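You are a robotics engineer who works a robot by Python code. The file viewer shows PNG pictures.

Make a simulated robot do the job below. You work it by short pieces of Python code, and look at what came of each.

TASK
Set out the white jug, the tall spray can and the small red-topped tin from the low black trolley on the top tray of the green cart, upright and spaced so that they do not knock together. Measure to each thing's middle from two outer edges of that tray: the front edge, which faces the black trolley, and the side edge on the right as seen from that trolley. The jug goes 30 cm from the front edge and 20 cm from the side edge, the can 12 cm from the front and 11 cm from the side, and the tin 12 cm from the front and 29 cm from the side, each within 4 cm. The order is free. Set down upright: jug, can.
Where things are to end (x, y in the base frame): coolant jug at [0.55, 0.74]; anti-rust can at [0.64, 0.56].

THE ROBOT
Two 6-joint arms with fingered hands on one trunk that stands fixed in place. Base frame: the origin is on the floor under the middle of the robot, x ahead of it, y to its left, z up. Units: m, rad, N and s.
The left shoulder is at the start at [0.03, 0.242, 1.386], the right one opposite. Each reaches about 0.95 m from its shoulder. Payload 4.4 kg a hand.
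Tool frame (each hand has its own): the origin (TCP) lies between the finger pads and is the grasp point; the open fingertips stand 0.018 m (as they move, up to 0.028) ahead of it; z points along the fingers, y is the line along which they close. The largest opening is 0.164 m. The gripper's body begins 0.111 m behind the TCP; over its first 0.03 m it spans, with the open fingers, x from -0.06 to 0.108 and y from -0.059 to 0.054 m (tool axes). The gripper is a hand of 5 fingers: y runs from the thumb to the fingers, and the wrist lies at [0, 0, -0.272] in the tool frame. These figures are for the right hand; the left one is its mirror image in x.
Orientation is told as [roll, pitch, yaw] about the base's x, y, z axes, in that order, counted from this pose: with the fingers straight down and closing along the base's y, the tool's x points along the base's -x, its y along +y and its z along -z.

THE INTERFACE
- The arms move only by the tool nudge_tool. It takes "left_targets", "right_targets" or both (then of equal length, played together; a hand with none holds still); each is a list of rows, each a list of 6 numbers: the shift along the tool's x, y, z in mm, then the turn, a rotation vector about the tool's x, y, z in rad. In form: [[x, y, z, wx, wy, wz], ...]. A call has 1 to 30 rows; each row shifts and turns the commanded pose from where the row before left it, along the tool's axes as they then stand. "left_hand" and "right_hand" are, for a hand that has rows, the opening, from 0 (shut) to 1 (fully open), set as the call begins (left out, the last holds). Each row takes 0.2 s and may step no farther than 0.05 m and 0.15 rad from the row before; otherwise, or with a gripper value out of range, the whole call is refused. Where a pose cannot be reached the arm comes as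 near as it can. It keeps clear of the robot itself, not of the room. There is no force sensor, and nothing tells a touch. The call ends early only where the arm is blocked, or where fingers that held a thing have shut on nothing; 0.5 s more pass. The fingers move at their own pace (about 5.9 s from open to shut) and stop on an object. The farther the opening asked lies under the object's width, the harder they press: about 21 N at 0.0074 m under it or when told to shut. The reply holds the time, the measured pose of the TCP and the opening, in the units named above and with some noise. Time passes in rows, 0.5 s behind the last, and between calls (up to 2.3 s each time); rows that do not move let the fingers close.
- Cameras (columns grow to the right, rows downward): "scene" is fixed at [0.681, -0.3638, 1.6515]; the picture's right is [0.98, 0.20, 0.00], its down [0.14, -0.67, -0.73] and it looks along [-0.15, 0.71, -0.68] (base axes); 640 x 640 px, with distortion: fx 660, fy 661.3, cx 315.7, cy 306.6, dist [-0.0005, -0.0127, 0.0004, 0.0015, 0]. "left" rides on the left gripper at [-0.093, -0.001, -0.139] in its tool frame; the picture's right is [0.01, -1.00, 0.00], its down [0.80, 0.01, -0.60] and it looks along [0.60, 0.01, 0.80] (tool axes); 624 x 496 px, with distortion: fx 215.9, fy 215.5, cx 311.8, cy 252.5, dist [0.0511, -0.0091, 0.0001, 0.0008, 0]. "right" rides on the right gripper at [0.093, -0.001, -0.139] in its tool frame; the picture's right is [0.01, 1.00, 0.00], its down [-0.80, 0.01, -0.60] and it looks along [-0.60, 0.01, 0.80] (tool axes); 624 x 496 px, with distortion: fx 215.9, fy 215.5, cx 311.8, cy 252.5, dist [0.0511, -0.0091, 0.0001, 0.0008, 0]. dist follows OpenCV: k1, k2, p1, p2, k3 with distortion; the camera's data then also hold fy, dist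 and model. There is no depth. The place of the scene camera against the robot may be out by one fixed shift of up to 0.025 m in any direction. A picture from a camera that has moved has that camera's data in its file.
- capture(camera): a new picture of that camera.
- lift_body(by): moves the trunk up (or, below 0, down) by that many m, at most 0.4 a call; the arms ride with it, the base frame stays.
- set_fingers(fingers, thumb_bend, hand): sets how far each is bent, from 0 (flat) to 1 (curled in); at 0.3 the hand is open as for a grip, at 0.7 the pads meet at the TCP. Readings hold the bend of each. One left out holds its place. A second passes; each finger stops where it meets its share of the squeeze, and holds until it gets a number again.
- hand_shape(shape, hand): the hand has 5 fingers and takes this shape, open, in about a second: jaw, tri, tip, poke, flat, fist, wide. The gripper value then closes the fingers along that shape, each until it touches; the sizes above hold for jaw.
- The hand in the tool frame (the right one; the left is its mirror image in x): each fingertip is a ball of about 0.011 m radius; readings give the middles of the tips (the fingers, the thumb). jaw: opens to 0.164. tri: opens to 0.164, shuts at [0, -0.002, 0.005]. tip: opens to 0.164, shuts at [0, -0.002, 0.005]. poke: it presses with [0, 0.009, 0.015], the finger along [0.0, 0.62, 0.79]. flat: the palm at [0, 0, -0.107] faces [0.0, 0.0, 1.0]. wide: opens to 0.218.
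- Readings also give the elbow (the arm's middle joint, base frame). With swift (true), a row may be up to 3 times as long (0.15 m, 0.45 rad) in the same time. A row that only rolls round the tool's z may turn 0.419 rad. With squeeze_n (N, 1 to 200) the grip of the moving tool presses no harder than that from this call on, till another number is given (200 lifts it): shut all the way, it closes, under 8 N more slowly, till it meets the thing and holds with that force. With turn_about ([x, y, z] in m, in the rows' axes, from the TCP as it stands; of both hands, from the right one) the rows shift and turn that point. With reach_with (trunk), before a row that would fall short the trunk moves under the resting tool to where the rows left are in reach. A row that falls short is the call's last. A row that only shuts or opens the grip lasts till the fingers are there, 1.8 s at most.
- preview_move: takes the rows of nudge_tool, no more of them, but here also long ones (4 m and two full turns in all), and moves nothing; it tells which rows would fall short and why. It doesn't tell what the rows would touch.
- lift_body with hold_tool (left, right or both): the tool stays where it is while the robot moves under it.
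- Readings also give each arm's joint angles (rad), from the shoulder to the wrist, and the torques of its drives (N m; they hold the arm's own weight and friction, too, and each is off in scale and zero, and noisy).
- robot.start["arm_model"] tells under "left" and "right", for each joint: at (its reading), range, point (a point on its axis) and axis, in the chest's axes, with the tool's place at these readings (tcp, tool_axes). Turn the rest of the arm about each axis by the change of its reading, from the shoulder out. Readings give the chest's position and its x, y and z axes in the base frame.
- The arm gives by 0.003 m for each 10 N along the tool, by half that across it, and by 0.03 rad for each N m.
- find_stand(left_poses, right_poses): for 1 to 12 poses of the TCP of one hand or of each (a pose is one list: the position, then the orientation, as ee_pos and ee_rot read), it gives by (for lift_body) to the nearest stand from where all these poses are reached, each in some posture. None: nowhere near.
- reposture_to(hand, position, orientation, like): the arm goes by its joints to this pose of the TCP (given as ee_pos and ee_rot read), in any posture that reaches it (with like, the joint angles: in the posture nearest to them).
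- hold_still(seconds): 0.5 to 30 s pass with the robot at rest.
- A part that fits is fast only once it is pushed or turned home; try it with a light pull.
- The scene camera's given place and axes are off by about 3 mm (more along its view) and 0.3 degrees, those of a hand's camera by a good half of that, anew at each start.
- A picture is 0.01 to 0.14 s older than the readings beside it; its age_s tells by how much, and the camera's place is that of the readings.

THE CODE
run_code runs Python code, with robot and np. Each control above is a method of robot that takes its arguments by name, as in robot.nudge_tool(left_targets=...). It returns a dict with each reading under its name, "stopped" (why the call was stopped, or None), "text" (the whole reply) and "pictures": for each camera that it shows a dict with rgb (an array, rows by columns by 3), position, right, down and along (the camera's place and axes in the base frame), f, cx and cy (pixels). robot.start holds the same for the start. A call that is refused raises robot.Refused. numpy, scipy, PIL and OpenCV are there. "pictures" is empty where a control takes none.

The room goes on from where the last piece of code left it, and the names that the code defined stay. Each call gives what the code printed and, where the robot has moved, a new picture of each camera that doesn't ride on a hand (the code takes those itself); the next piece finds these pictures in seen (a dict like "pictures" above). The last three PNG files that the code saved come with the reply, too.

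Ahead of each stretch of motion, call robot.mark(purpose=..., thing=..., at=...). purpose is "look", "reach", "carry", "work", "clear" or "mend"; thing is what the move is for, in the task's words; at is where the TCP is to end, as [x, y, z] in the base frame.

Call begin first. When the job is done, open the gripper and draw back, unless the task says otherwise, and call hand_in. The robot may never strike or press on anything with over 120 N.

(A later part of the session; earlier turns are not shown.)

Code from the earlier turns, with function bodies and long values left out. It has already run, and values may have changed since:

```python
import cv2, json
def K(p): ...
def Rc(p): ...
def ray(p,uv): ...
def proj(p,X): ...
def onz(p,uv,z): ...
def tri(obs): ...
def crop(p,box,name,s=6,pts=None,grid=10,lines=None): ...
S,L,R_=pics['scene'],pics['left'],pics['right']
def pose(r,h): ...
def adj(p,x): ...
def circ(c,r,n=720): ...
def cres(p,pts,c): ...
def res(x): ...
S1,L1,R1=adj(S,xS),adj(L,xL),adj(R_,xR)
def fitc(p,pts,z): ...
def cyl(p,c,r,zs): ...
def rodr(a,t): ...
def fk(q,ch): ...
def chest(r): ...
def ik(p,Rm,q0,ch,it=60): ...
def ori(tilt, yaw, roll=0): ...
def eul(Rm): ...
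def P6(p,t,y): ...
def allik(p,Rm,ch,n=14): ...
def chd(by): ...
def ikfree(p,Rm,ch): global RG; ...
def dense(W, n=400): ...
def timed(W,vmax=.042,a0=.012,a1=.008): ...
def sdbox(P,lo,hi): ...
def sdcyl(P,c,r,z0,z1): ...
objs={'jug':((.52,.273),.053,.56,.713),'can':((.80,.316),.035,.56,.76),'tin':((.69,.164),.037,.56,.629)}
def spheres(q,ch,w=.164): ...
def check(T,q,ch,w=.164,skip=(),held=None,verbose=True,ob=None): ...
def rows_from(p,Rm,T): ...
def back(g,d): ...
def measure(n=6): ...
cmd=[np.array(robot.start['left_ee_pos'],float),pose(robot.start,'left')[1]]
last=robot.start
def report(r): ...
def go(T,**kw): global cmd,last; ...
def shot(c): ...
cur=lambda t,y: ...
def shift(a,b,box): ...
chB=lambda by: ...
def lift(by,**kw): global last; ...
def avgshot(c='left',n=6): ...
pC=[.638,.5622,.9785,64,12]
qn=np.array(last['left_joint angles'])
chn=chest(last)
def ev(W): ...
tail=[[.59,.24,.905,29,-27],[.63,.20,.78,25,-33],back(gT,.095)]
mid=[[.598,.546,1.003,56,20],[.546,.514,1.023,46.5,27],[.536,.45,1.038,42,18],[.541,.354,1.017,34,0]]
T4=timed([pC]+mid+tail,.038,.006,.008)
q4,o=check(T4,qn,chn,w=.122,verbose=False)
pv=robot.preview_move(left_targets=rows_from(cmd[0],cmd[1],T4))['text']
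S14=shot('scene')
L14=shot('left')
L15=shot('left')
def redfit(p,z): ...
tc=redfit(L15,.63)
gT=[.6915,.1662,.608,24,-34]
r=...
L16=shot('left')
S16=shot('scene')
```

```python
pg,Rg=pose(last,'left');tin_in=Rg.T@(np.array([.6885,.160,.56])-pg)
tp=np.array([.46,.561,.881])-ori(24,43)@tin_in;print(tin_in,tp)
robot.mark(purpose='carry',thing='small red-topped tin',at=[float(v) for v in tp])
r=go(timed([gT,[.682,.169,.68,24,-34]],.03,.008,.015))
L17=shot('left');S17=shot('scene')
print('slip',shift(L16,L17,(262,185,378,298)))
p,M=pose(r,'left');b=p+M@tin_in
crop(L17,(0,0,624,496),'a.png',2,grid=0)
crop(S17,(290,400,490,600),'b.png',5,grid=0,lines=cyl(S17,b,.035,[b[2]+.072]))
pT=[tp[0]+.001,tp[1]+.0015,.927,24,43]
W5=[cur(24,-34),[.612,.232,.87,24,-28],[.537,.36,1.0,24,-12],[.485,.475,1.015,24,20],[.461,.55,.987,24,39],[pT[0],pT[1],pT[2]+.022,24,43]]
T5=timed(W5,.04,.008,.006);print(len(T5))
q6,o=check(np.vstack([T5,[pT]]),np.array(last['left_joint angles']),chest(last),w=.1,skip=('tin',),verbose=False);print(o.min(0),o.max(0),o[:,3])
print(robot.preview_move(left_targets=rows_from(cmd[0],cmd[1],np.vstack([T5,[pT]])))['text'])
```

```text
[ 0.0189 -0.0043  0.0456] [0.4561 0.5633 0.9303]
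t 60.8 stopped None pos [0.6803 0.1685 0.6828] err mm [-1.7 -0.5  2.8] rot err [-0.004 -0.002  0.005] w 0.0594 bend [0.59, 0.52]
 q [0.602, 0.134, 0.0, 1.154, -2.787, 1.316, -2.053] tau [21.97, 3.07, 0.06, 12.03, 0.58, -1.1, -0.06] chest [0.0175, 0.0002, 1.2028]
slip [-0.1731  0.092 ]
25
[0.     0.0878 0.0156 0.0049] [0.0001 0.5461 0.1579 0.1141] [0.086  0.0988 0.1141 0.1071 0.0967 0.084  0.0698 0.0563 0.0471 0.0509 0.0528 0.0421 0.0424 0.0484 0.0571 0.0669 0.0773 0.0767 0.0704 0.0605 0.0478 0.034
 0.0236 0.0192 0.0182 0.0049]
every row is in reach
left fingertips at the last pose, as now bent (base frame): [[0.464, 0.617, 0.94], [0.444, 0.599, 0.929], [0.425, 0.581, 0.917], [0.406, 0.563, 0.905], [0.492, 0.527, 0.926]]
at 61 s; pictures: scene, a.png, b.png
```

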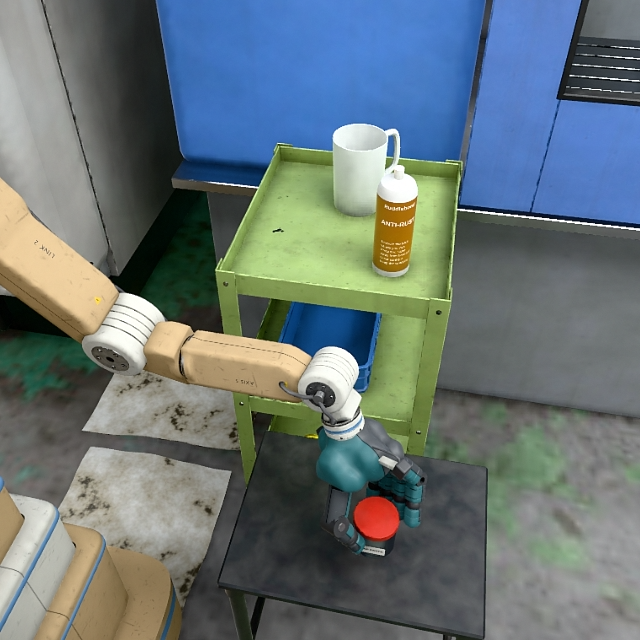

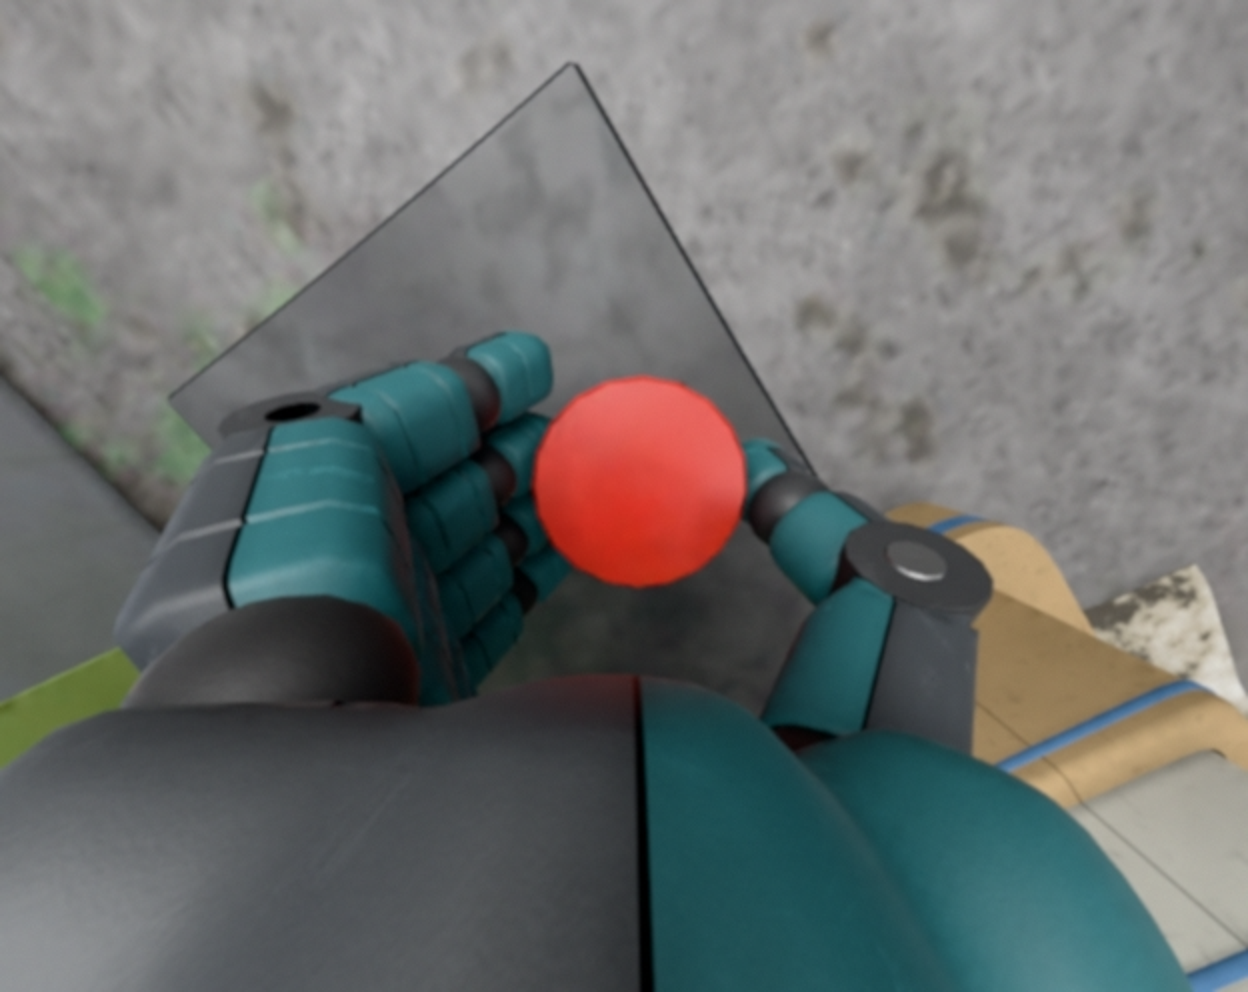

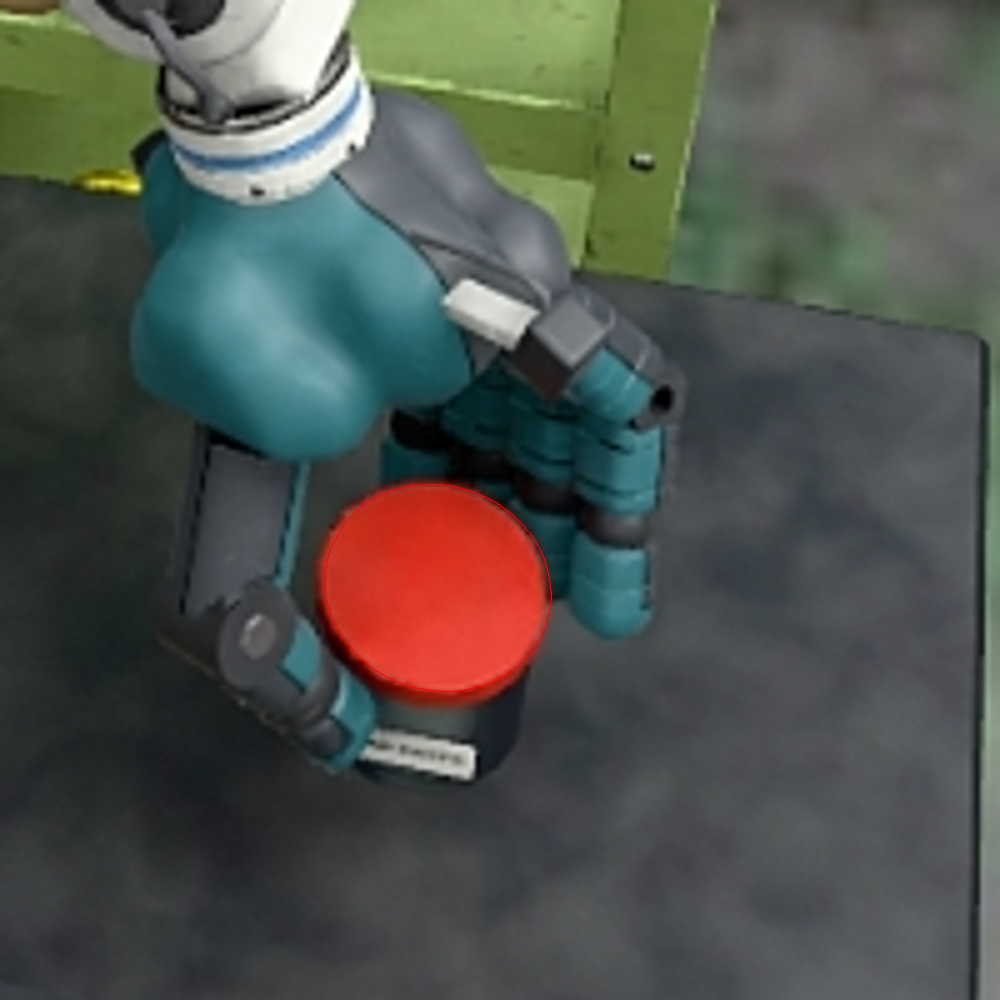

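```python
r=go(T5)
L18=shot('left');S18=shot('scene')
p,M=pose(r,'left');b=p+M@tin_in;print(b)
crop(L18,(0,0,624,496),'a.png',2,grid=0)
crop(S18,(200,100,430,310),'b.png',5,grid=0,lines=cyl(S18,b,.035,[b[2],b[2]+.072]))
```

```text
t 66.1 stopped None pos [0.4564 0.5643 0.9505] err mm [-0.7 -0.5  1.5] rot err [-0.     0.009  0.002] w 0.0594 bend [0.59, 0.52]
 q [0.016, 1.6, 0.0, 2.004, -1.946, 1.396, -0.344] tau [11.19, 18.46, -0.23, -0.91, -1.17, -0.28, -0.03] chest [0.0162, 0.0045, 1.202]
[0.4598 0.562  0.9012]
at 66 s; pictures: scene, a.png, b.png
```

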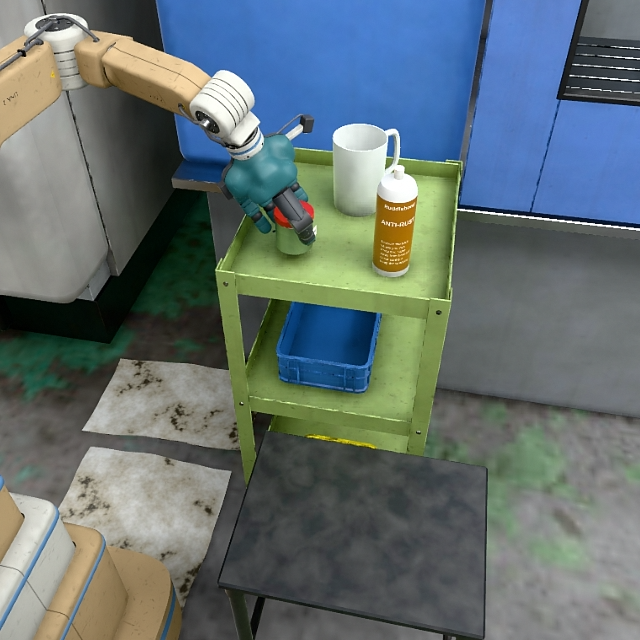

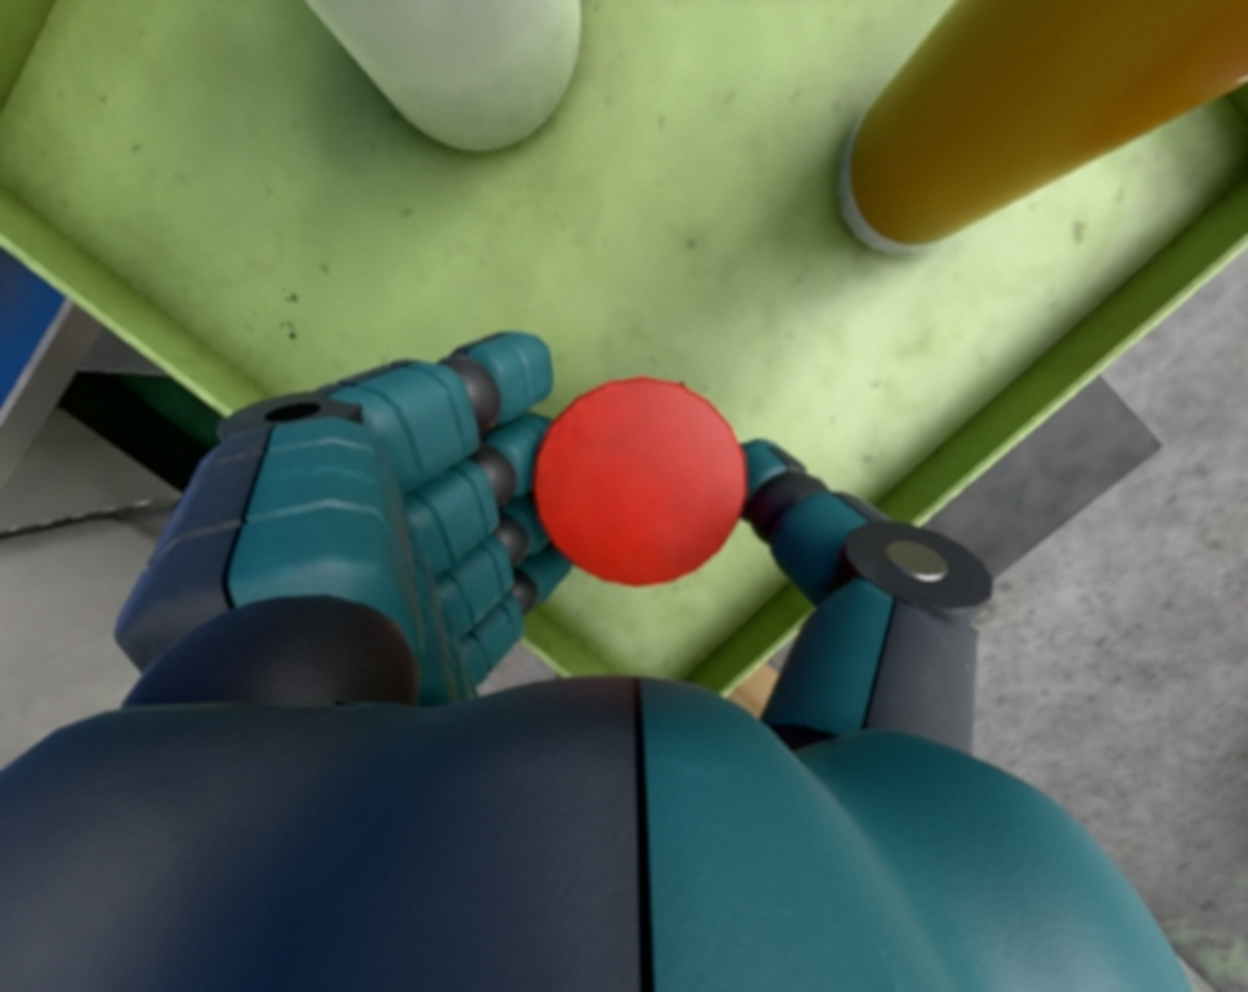

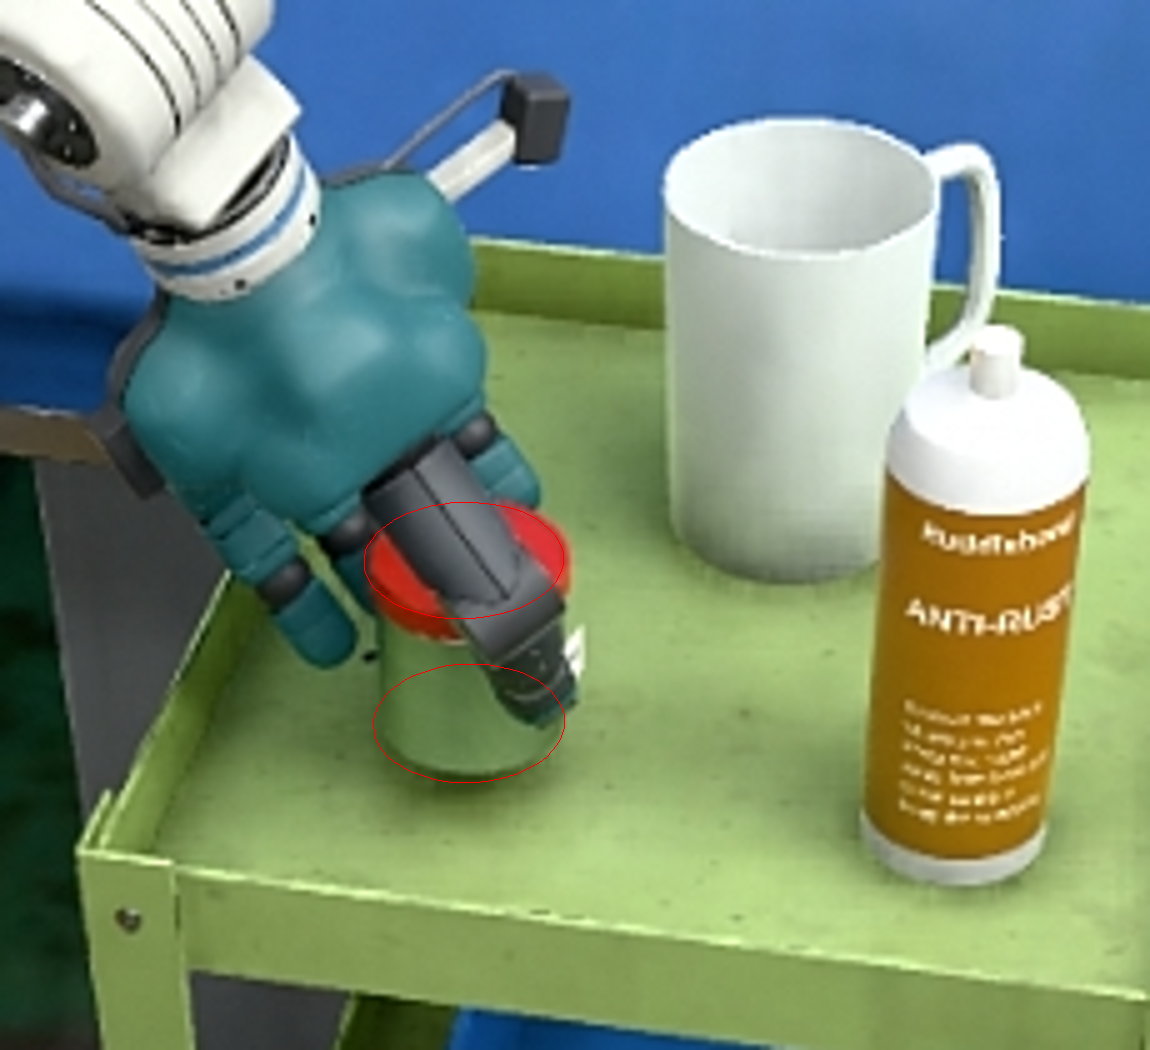

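```python
pT=[pT[0],pT[1],.927,24,43]
r=go(timed([cur(24,43),pT],.007,.005,.0015))
L19=shot('left');S19=shot('scene')
p,M=pose(r,'left');b=p+M@tin_in;print(b,'slip',shift(L18,L19,(262,185,378,298)))
crop(S19,(200,100,430,310),'b.png',5,grid=0)
objs['tin']=((.46,.561),.037,.88,.954)
W6=[pT,[.453,.56,.99,23,45],[.45,.52,1.04,24,40],[.46,.42,1.05,28,20]]
W6=[pT,[.455,.561,.985,23,45],[.452,.545,1.055,21,48]]
T6=timed(W6,.03,.007,.007)
q7,o=check(T6,np.array(last['left_joint angles']),chest(last),w=.105)
print(robot.preview_move(left_targets=rows_from(cmd[0],cmd[1],T6))['text'])
```

```text
t 67.6 stopped None pos [0.4558 0.5637 0.9288] err mm [-1.3 -1.1  1.8] rot err [0.001 0.005 0.002] w 0.0594 bend [0.59, 0.52]
 q [0.009, 1.518, 0.0, 2.007, -2.025, 1.419, -0.351] tau [10.8, 17.92, -0.03, 0.03, -1.27, -0.24, -0.13] chest [0.016, 0.0043, 1.2021]
[0.4594 0.5615 0.8795] slip [0.1246 0.0448]
[0.457 0.565 0.931] [24. 43.] [ 0.06  1.44  1.97 -2.06  1.48 -0.4 ] e0.000 mg0.53 dq0.07 rimL 0.007
[0.457 0.564 0.941] [24. 43.] [ 0.07  1.47  1.97 -2.03  1.48 -0.39] e0.000 mg0.53 dq0.03 tin 0.011
[0.456 0.564 0.957] [24. 44.] [ 0.08  1.52  1.98 -1.98  1.48 -0.37] e0.000 mg0.53 dq0.05 tin 0.011
[0.455 0.562 0.979] [23. 45.] [ 0.11  1.58  1.97 -1.92  1.49 -0.35] e0.000 mg0.51 dq0.07 tin 0.018
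[0.454 0.558 1.005] [23. 46.] [ 0.15  1.62  1.97 -1.85  1.53 -0.34] e0.000 mg0.48 dq0.07 tin 0.035
[0.453 0.553 1.027] [22. 47.] [ 0.21  1.63  1.96 -1.81  1.58 -0.33] e0.000 mg0.42 dq0.06 tin 0.050
[0.453 0.549 1.042] [21. 47.] [ 0.27  1.63  1.95 -1.79  1.64 -0.32] e0.000 mg0.37 dq0.06 tin 0.063
[0.452 0.546 1.051] [21. 48.] [ 0.3   1.61  1.95 -1.78  1.68 -0.32] e0.000 mg0.32 dq0.04 tin 0.072
[0.452 0.545 1.055] [21. 48.] [ 0.32  1.61  1.95 -1.78  1.7  -0.32] e0.000 mg0.31 dq0.02 tin 0.075
every row is in reach
left fingertips at the last pose, as now bent (base frame): [[0.454, 0.598, 1.066], [0.436, 0.578, 1.056], [0.418, 0.558, 1.046], [0.4, 0.538, 1.035], [0.489, 0.51, 1.053]]
at 68 s; pictures: scene, b.png
```

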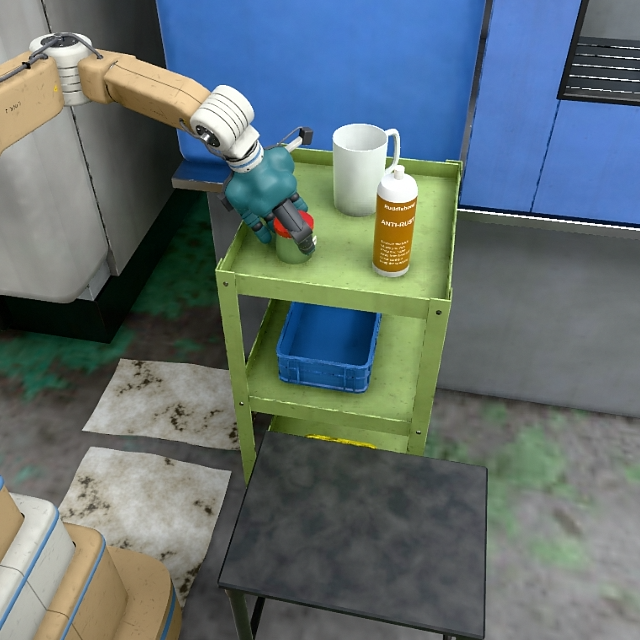

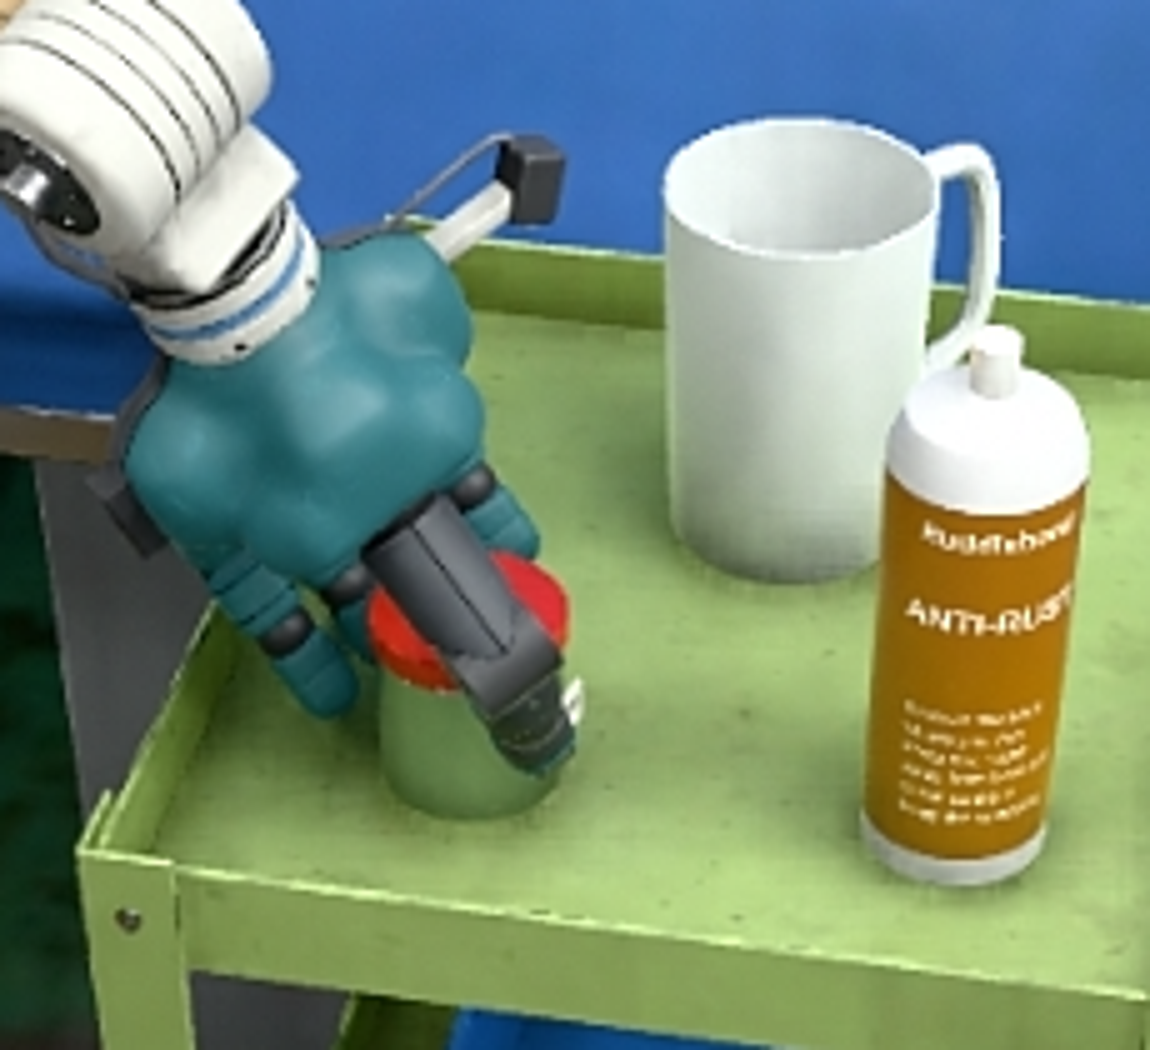

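```python
W6=[pT,[.456,.562,.985,23,45],[.452,.535,1.06,23,48],[.445,.49,1.09,28,45]]
T6=timed(W6,.03,.007,.007)
q7,o=check(T6,np.array(last['left_joint angles']),chest(last),w=.1)
pv=robot.preview_move(left_targets=rows_from(cmd[0],cmd[1],T6))['text'];print(pv)
assert 'every row' in pv
robot.mark(purpose='clear',thing='small red-topped tin',at=W6[-1][:3])
r=go([pT],left_hand=.61)
print(np.array(r['left_fingertips']))
L20=shot('left');crop(L20,(0,0,624,496),'c.png',2,grid=0)
if r['left_grip_width']>.095:
    r=go(T6)
L21=shot('left');S21=shot('scene')
crop(L21,(0,0,624,496),'a.png',2,grid=0)
crop(S21,(200,100,480,320),'b.png',5,grid=10)
```

```text
[0.457 0.565 0.931] [24. 43.] [ 0.06  1.44  1.97 -2.06  1.48 -0.4 ] e0.000 mg0.53 dq0.07 rimL 0.008
[0.457 0.565 0.941] [24. 43.] [ 0.07  1.47  1.97 -2.03  1.48 -0.39] e0.000 mg0.52 dq0.03 tin 0.008
[0.457 0.564 0.958] [23. 44.] [ 0.09  1.52  1.97 -1.98  1.49 -0.38] e0.000 mg0.52 dq0.05 tin 0.009
[0.456 0.562 0.981] [23. 45.] [ 0.12  1.57  1.97 -1.91  1.5  -0.36] e0.000 mg0.50 dq0.06 tin 0.018
[0.455 0.558 1.009] [23. 46.] [ 0.16  1.62  1.97 -1.85  1.54 -0.33] e0.000 mg0.47 dq0.06 tin 0.035
[0.454 0.548 1.036] [23. 47.] [ 0.24  1.63  1.98 -1.82  1.61 -0.3 ] e0.000 mg0.39 dq0.08 tin 0.055
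[0.452 0.534 1.061] [23. 48.] [ 0.34  1.6   2.   -1.81  1.72 -0.27] e0.000 mg0.29 dq0.11 tin 0.078
[0.449 0.518 1.077] [24. 47.] [ 0.39  1.59  2.05 -1.81  1.78 -0.23] e0.000 mg0.23 dq0.06 tin 0.094
[0.447 0.503 1.085] [26. 46.] [ 0.42  1.58  2.1  -1.82  1.8  -0.2 ] e0.000 mg0.20 dq0.06 tin 0.103
[0.446 0.494 1.089] [28. 45.] [ 0.44  1.57  2.14 -1.83  1.82 -0.18] e0.000 mg0.19 dq0.04 tin 0.108
[0.445 0.49  1.09 ] [28. 45.] [ 0.44  1.57  2.16 -1.84  1.83 -0.18] e0.000 mg0.18 dq0.01 tin 0.110
every row is in reach
left fingertips at the last pose, as now bent (base frame): [[0.449, 0.541, 1.106], [0.431, 0.523, 1.093], [0.413, 0.506, 1.08], [0.395, 0.488, 1.066], [0.481, 0.453, 1.089]]
t 69.3 stopped None pos [0.4558 0.5641 0.9283] err mm [-1.3 -0.7  1.3] rot err [0.001 0.005 0.002] w 0.101 bend [0.46, 0.45]
 q [0.007, 1.517, 0.0, 2.005, -2.026, 1.417, -0.353] tau [9.37, 17.9, -0.3, 0.41, -0.95, -0.29, -0.12] chest [0.0159, 0.0041, 1.2021]
[[-0.0432  0.0606  0.0063]
 [-0.0138  0.0608  0.0064]
 [ 0.0145  0.061   0.0071]
 [ 0.043   0.0614  0.0067]
 [-0.0002 -0.0659  0.0035]]
t 72.3 stopped None pos [0.4447 0.4879 1.092 ] err mm [-0.3 -2.1  2. ] rot err [0.001 0.005 0.001] w 0.101 bend [0.46, 0.45]
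 q [0.419, 1.651, 0.0, 2.18, -1.777, 1.772, -0.14] tau [10.23, 15.69, 0.03, -2.38, -1.09, -0.09, -0.07] chest [0.0164, 0.0023, 1.2034]
at 72 s; pictures: scene, c.png, a.png, b.png
```

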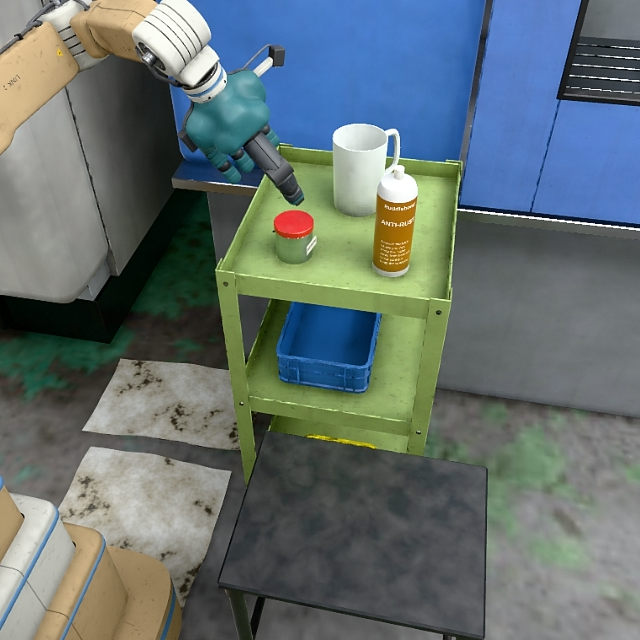

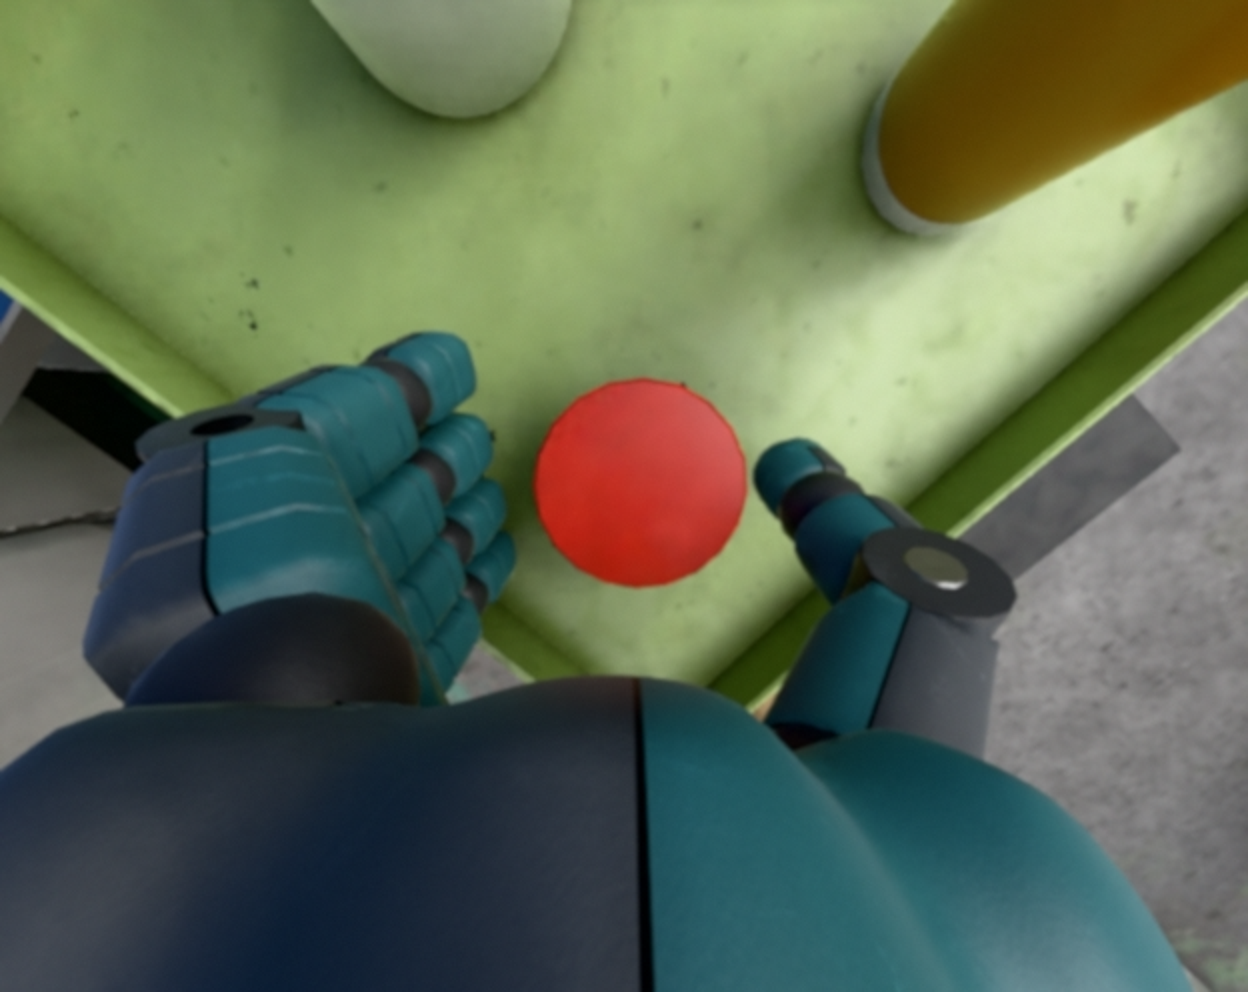

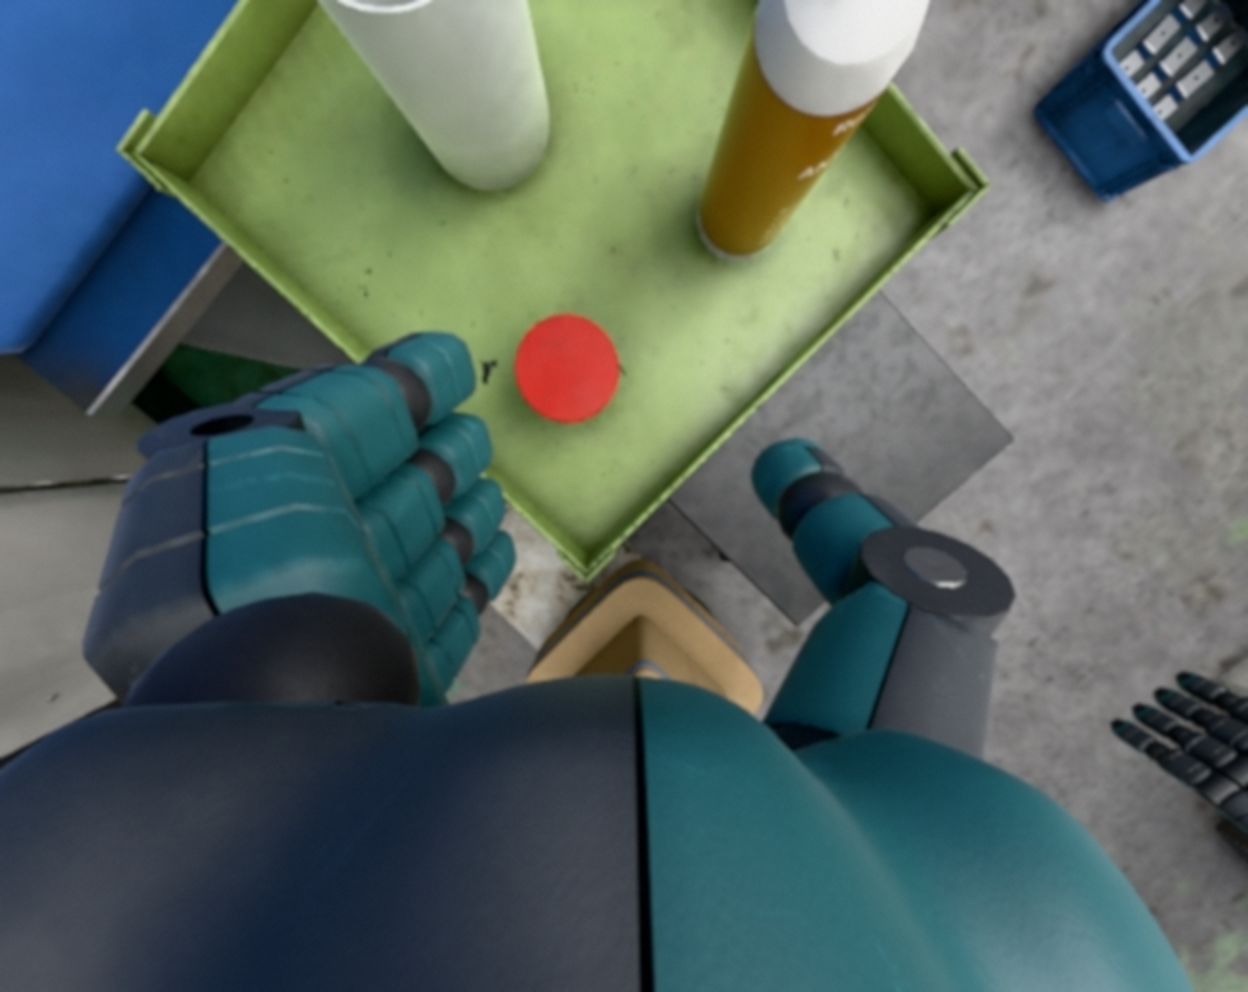

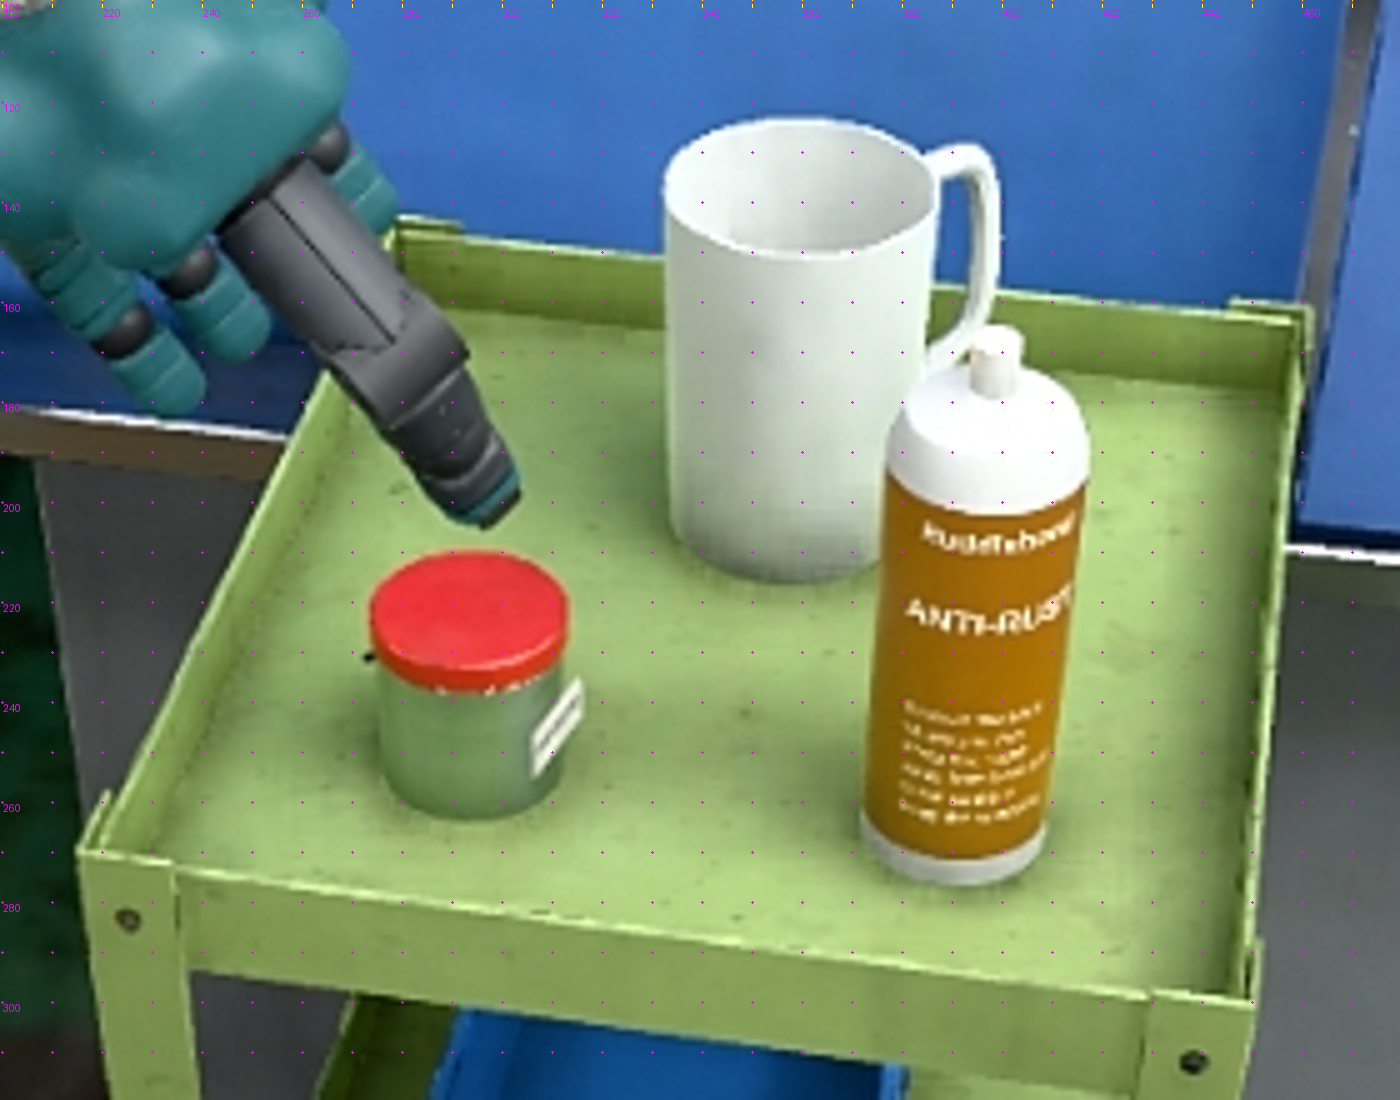

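```python
FR=tri([(S21,(450.5,300.3)),(L21,(494.5,92))])[0];FL=tri([(S21,(215.5,270)),(L21,(293,290))])[0];print(FR,FL)
m={'jug':fitc(S21,[(332.5,137),(360,123),(387.5,137),(360,151.3)],1.032),
'can':fitc(S21,[(372,265),(378,273.5),(391,276.8),(403,274),(409.3,266)],.881),
'tin':redfit(L21,.952)}
for k,c in m.items():print(k,c,'front %.1f cm, side %.1f cm'%(100*(c[1]-(FR[1]+FL[1])/2),100*(FR[0]-c[0])))
print('cart shift px',shift(S,S21,(215,285,455,410)),'trolley',shift(S,S21,(470,520,495,639)))
```

```text
[0.7471 0.4427 0.9212] [0.3517 0.4422 0.9203]
jug [0.5501 0.7381 0.0519] front 29.6 cm, side 19.7 cm
can [0.6392 0.5626 0.0337] front 12.0 cm, side 10.8 cm
tin [0.4607 0.5599 0.0318] front 11.7 cm, side 28.6 cm
cart shift px [0.0108 0.015 ] trolley [-0.0003  0.0771]
at 72 s; pictures: none, as the robot has not moved
```

Request:
hand_in()

```text
Handed in.
```

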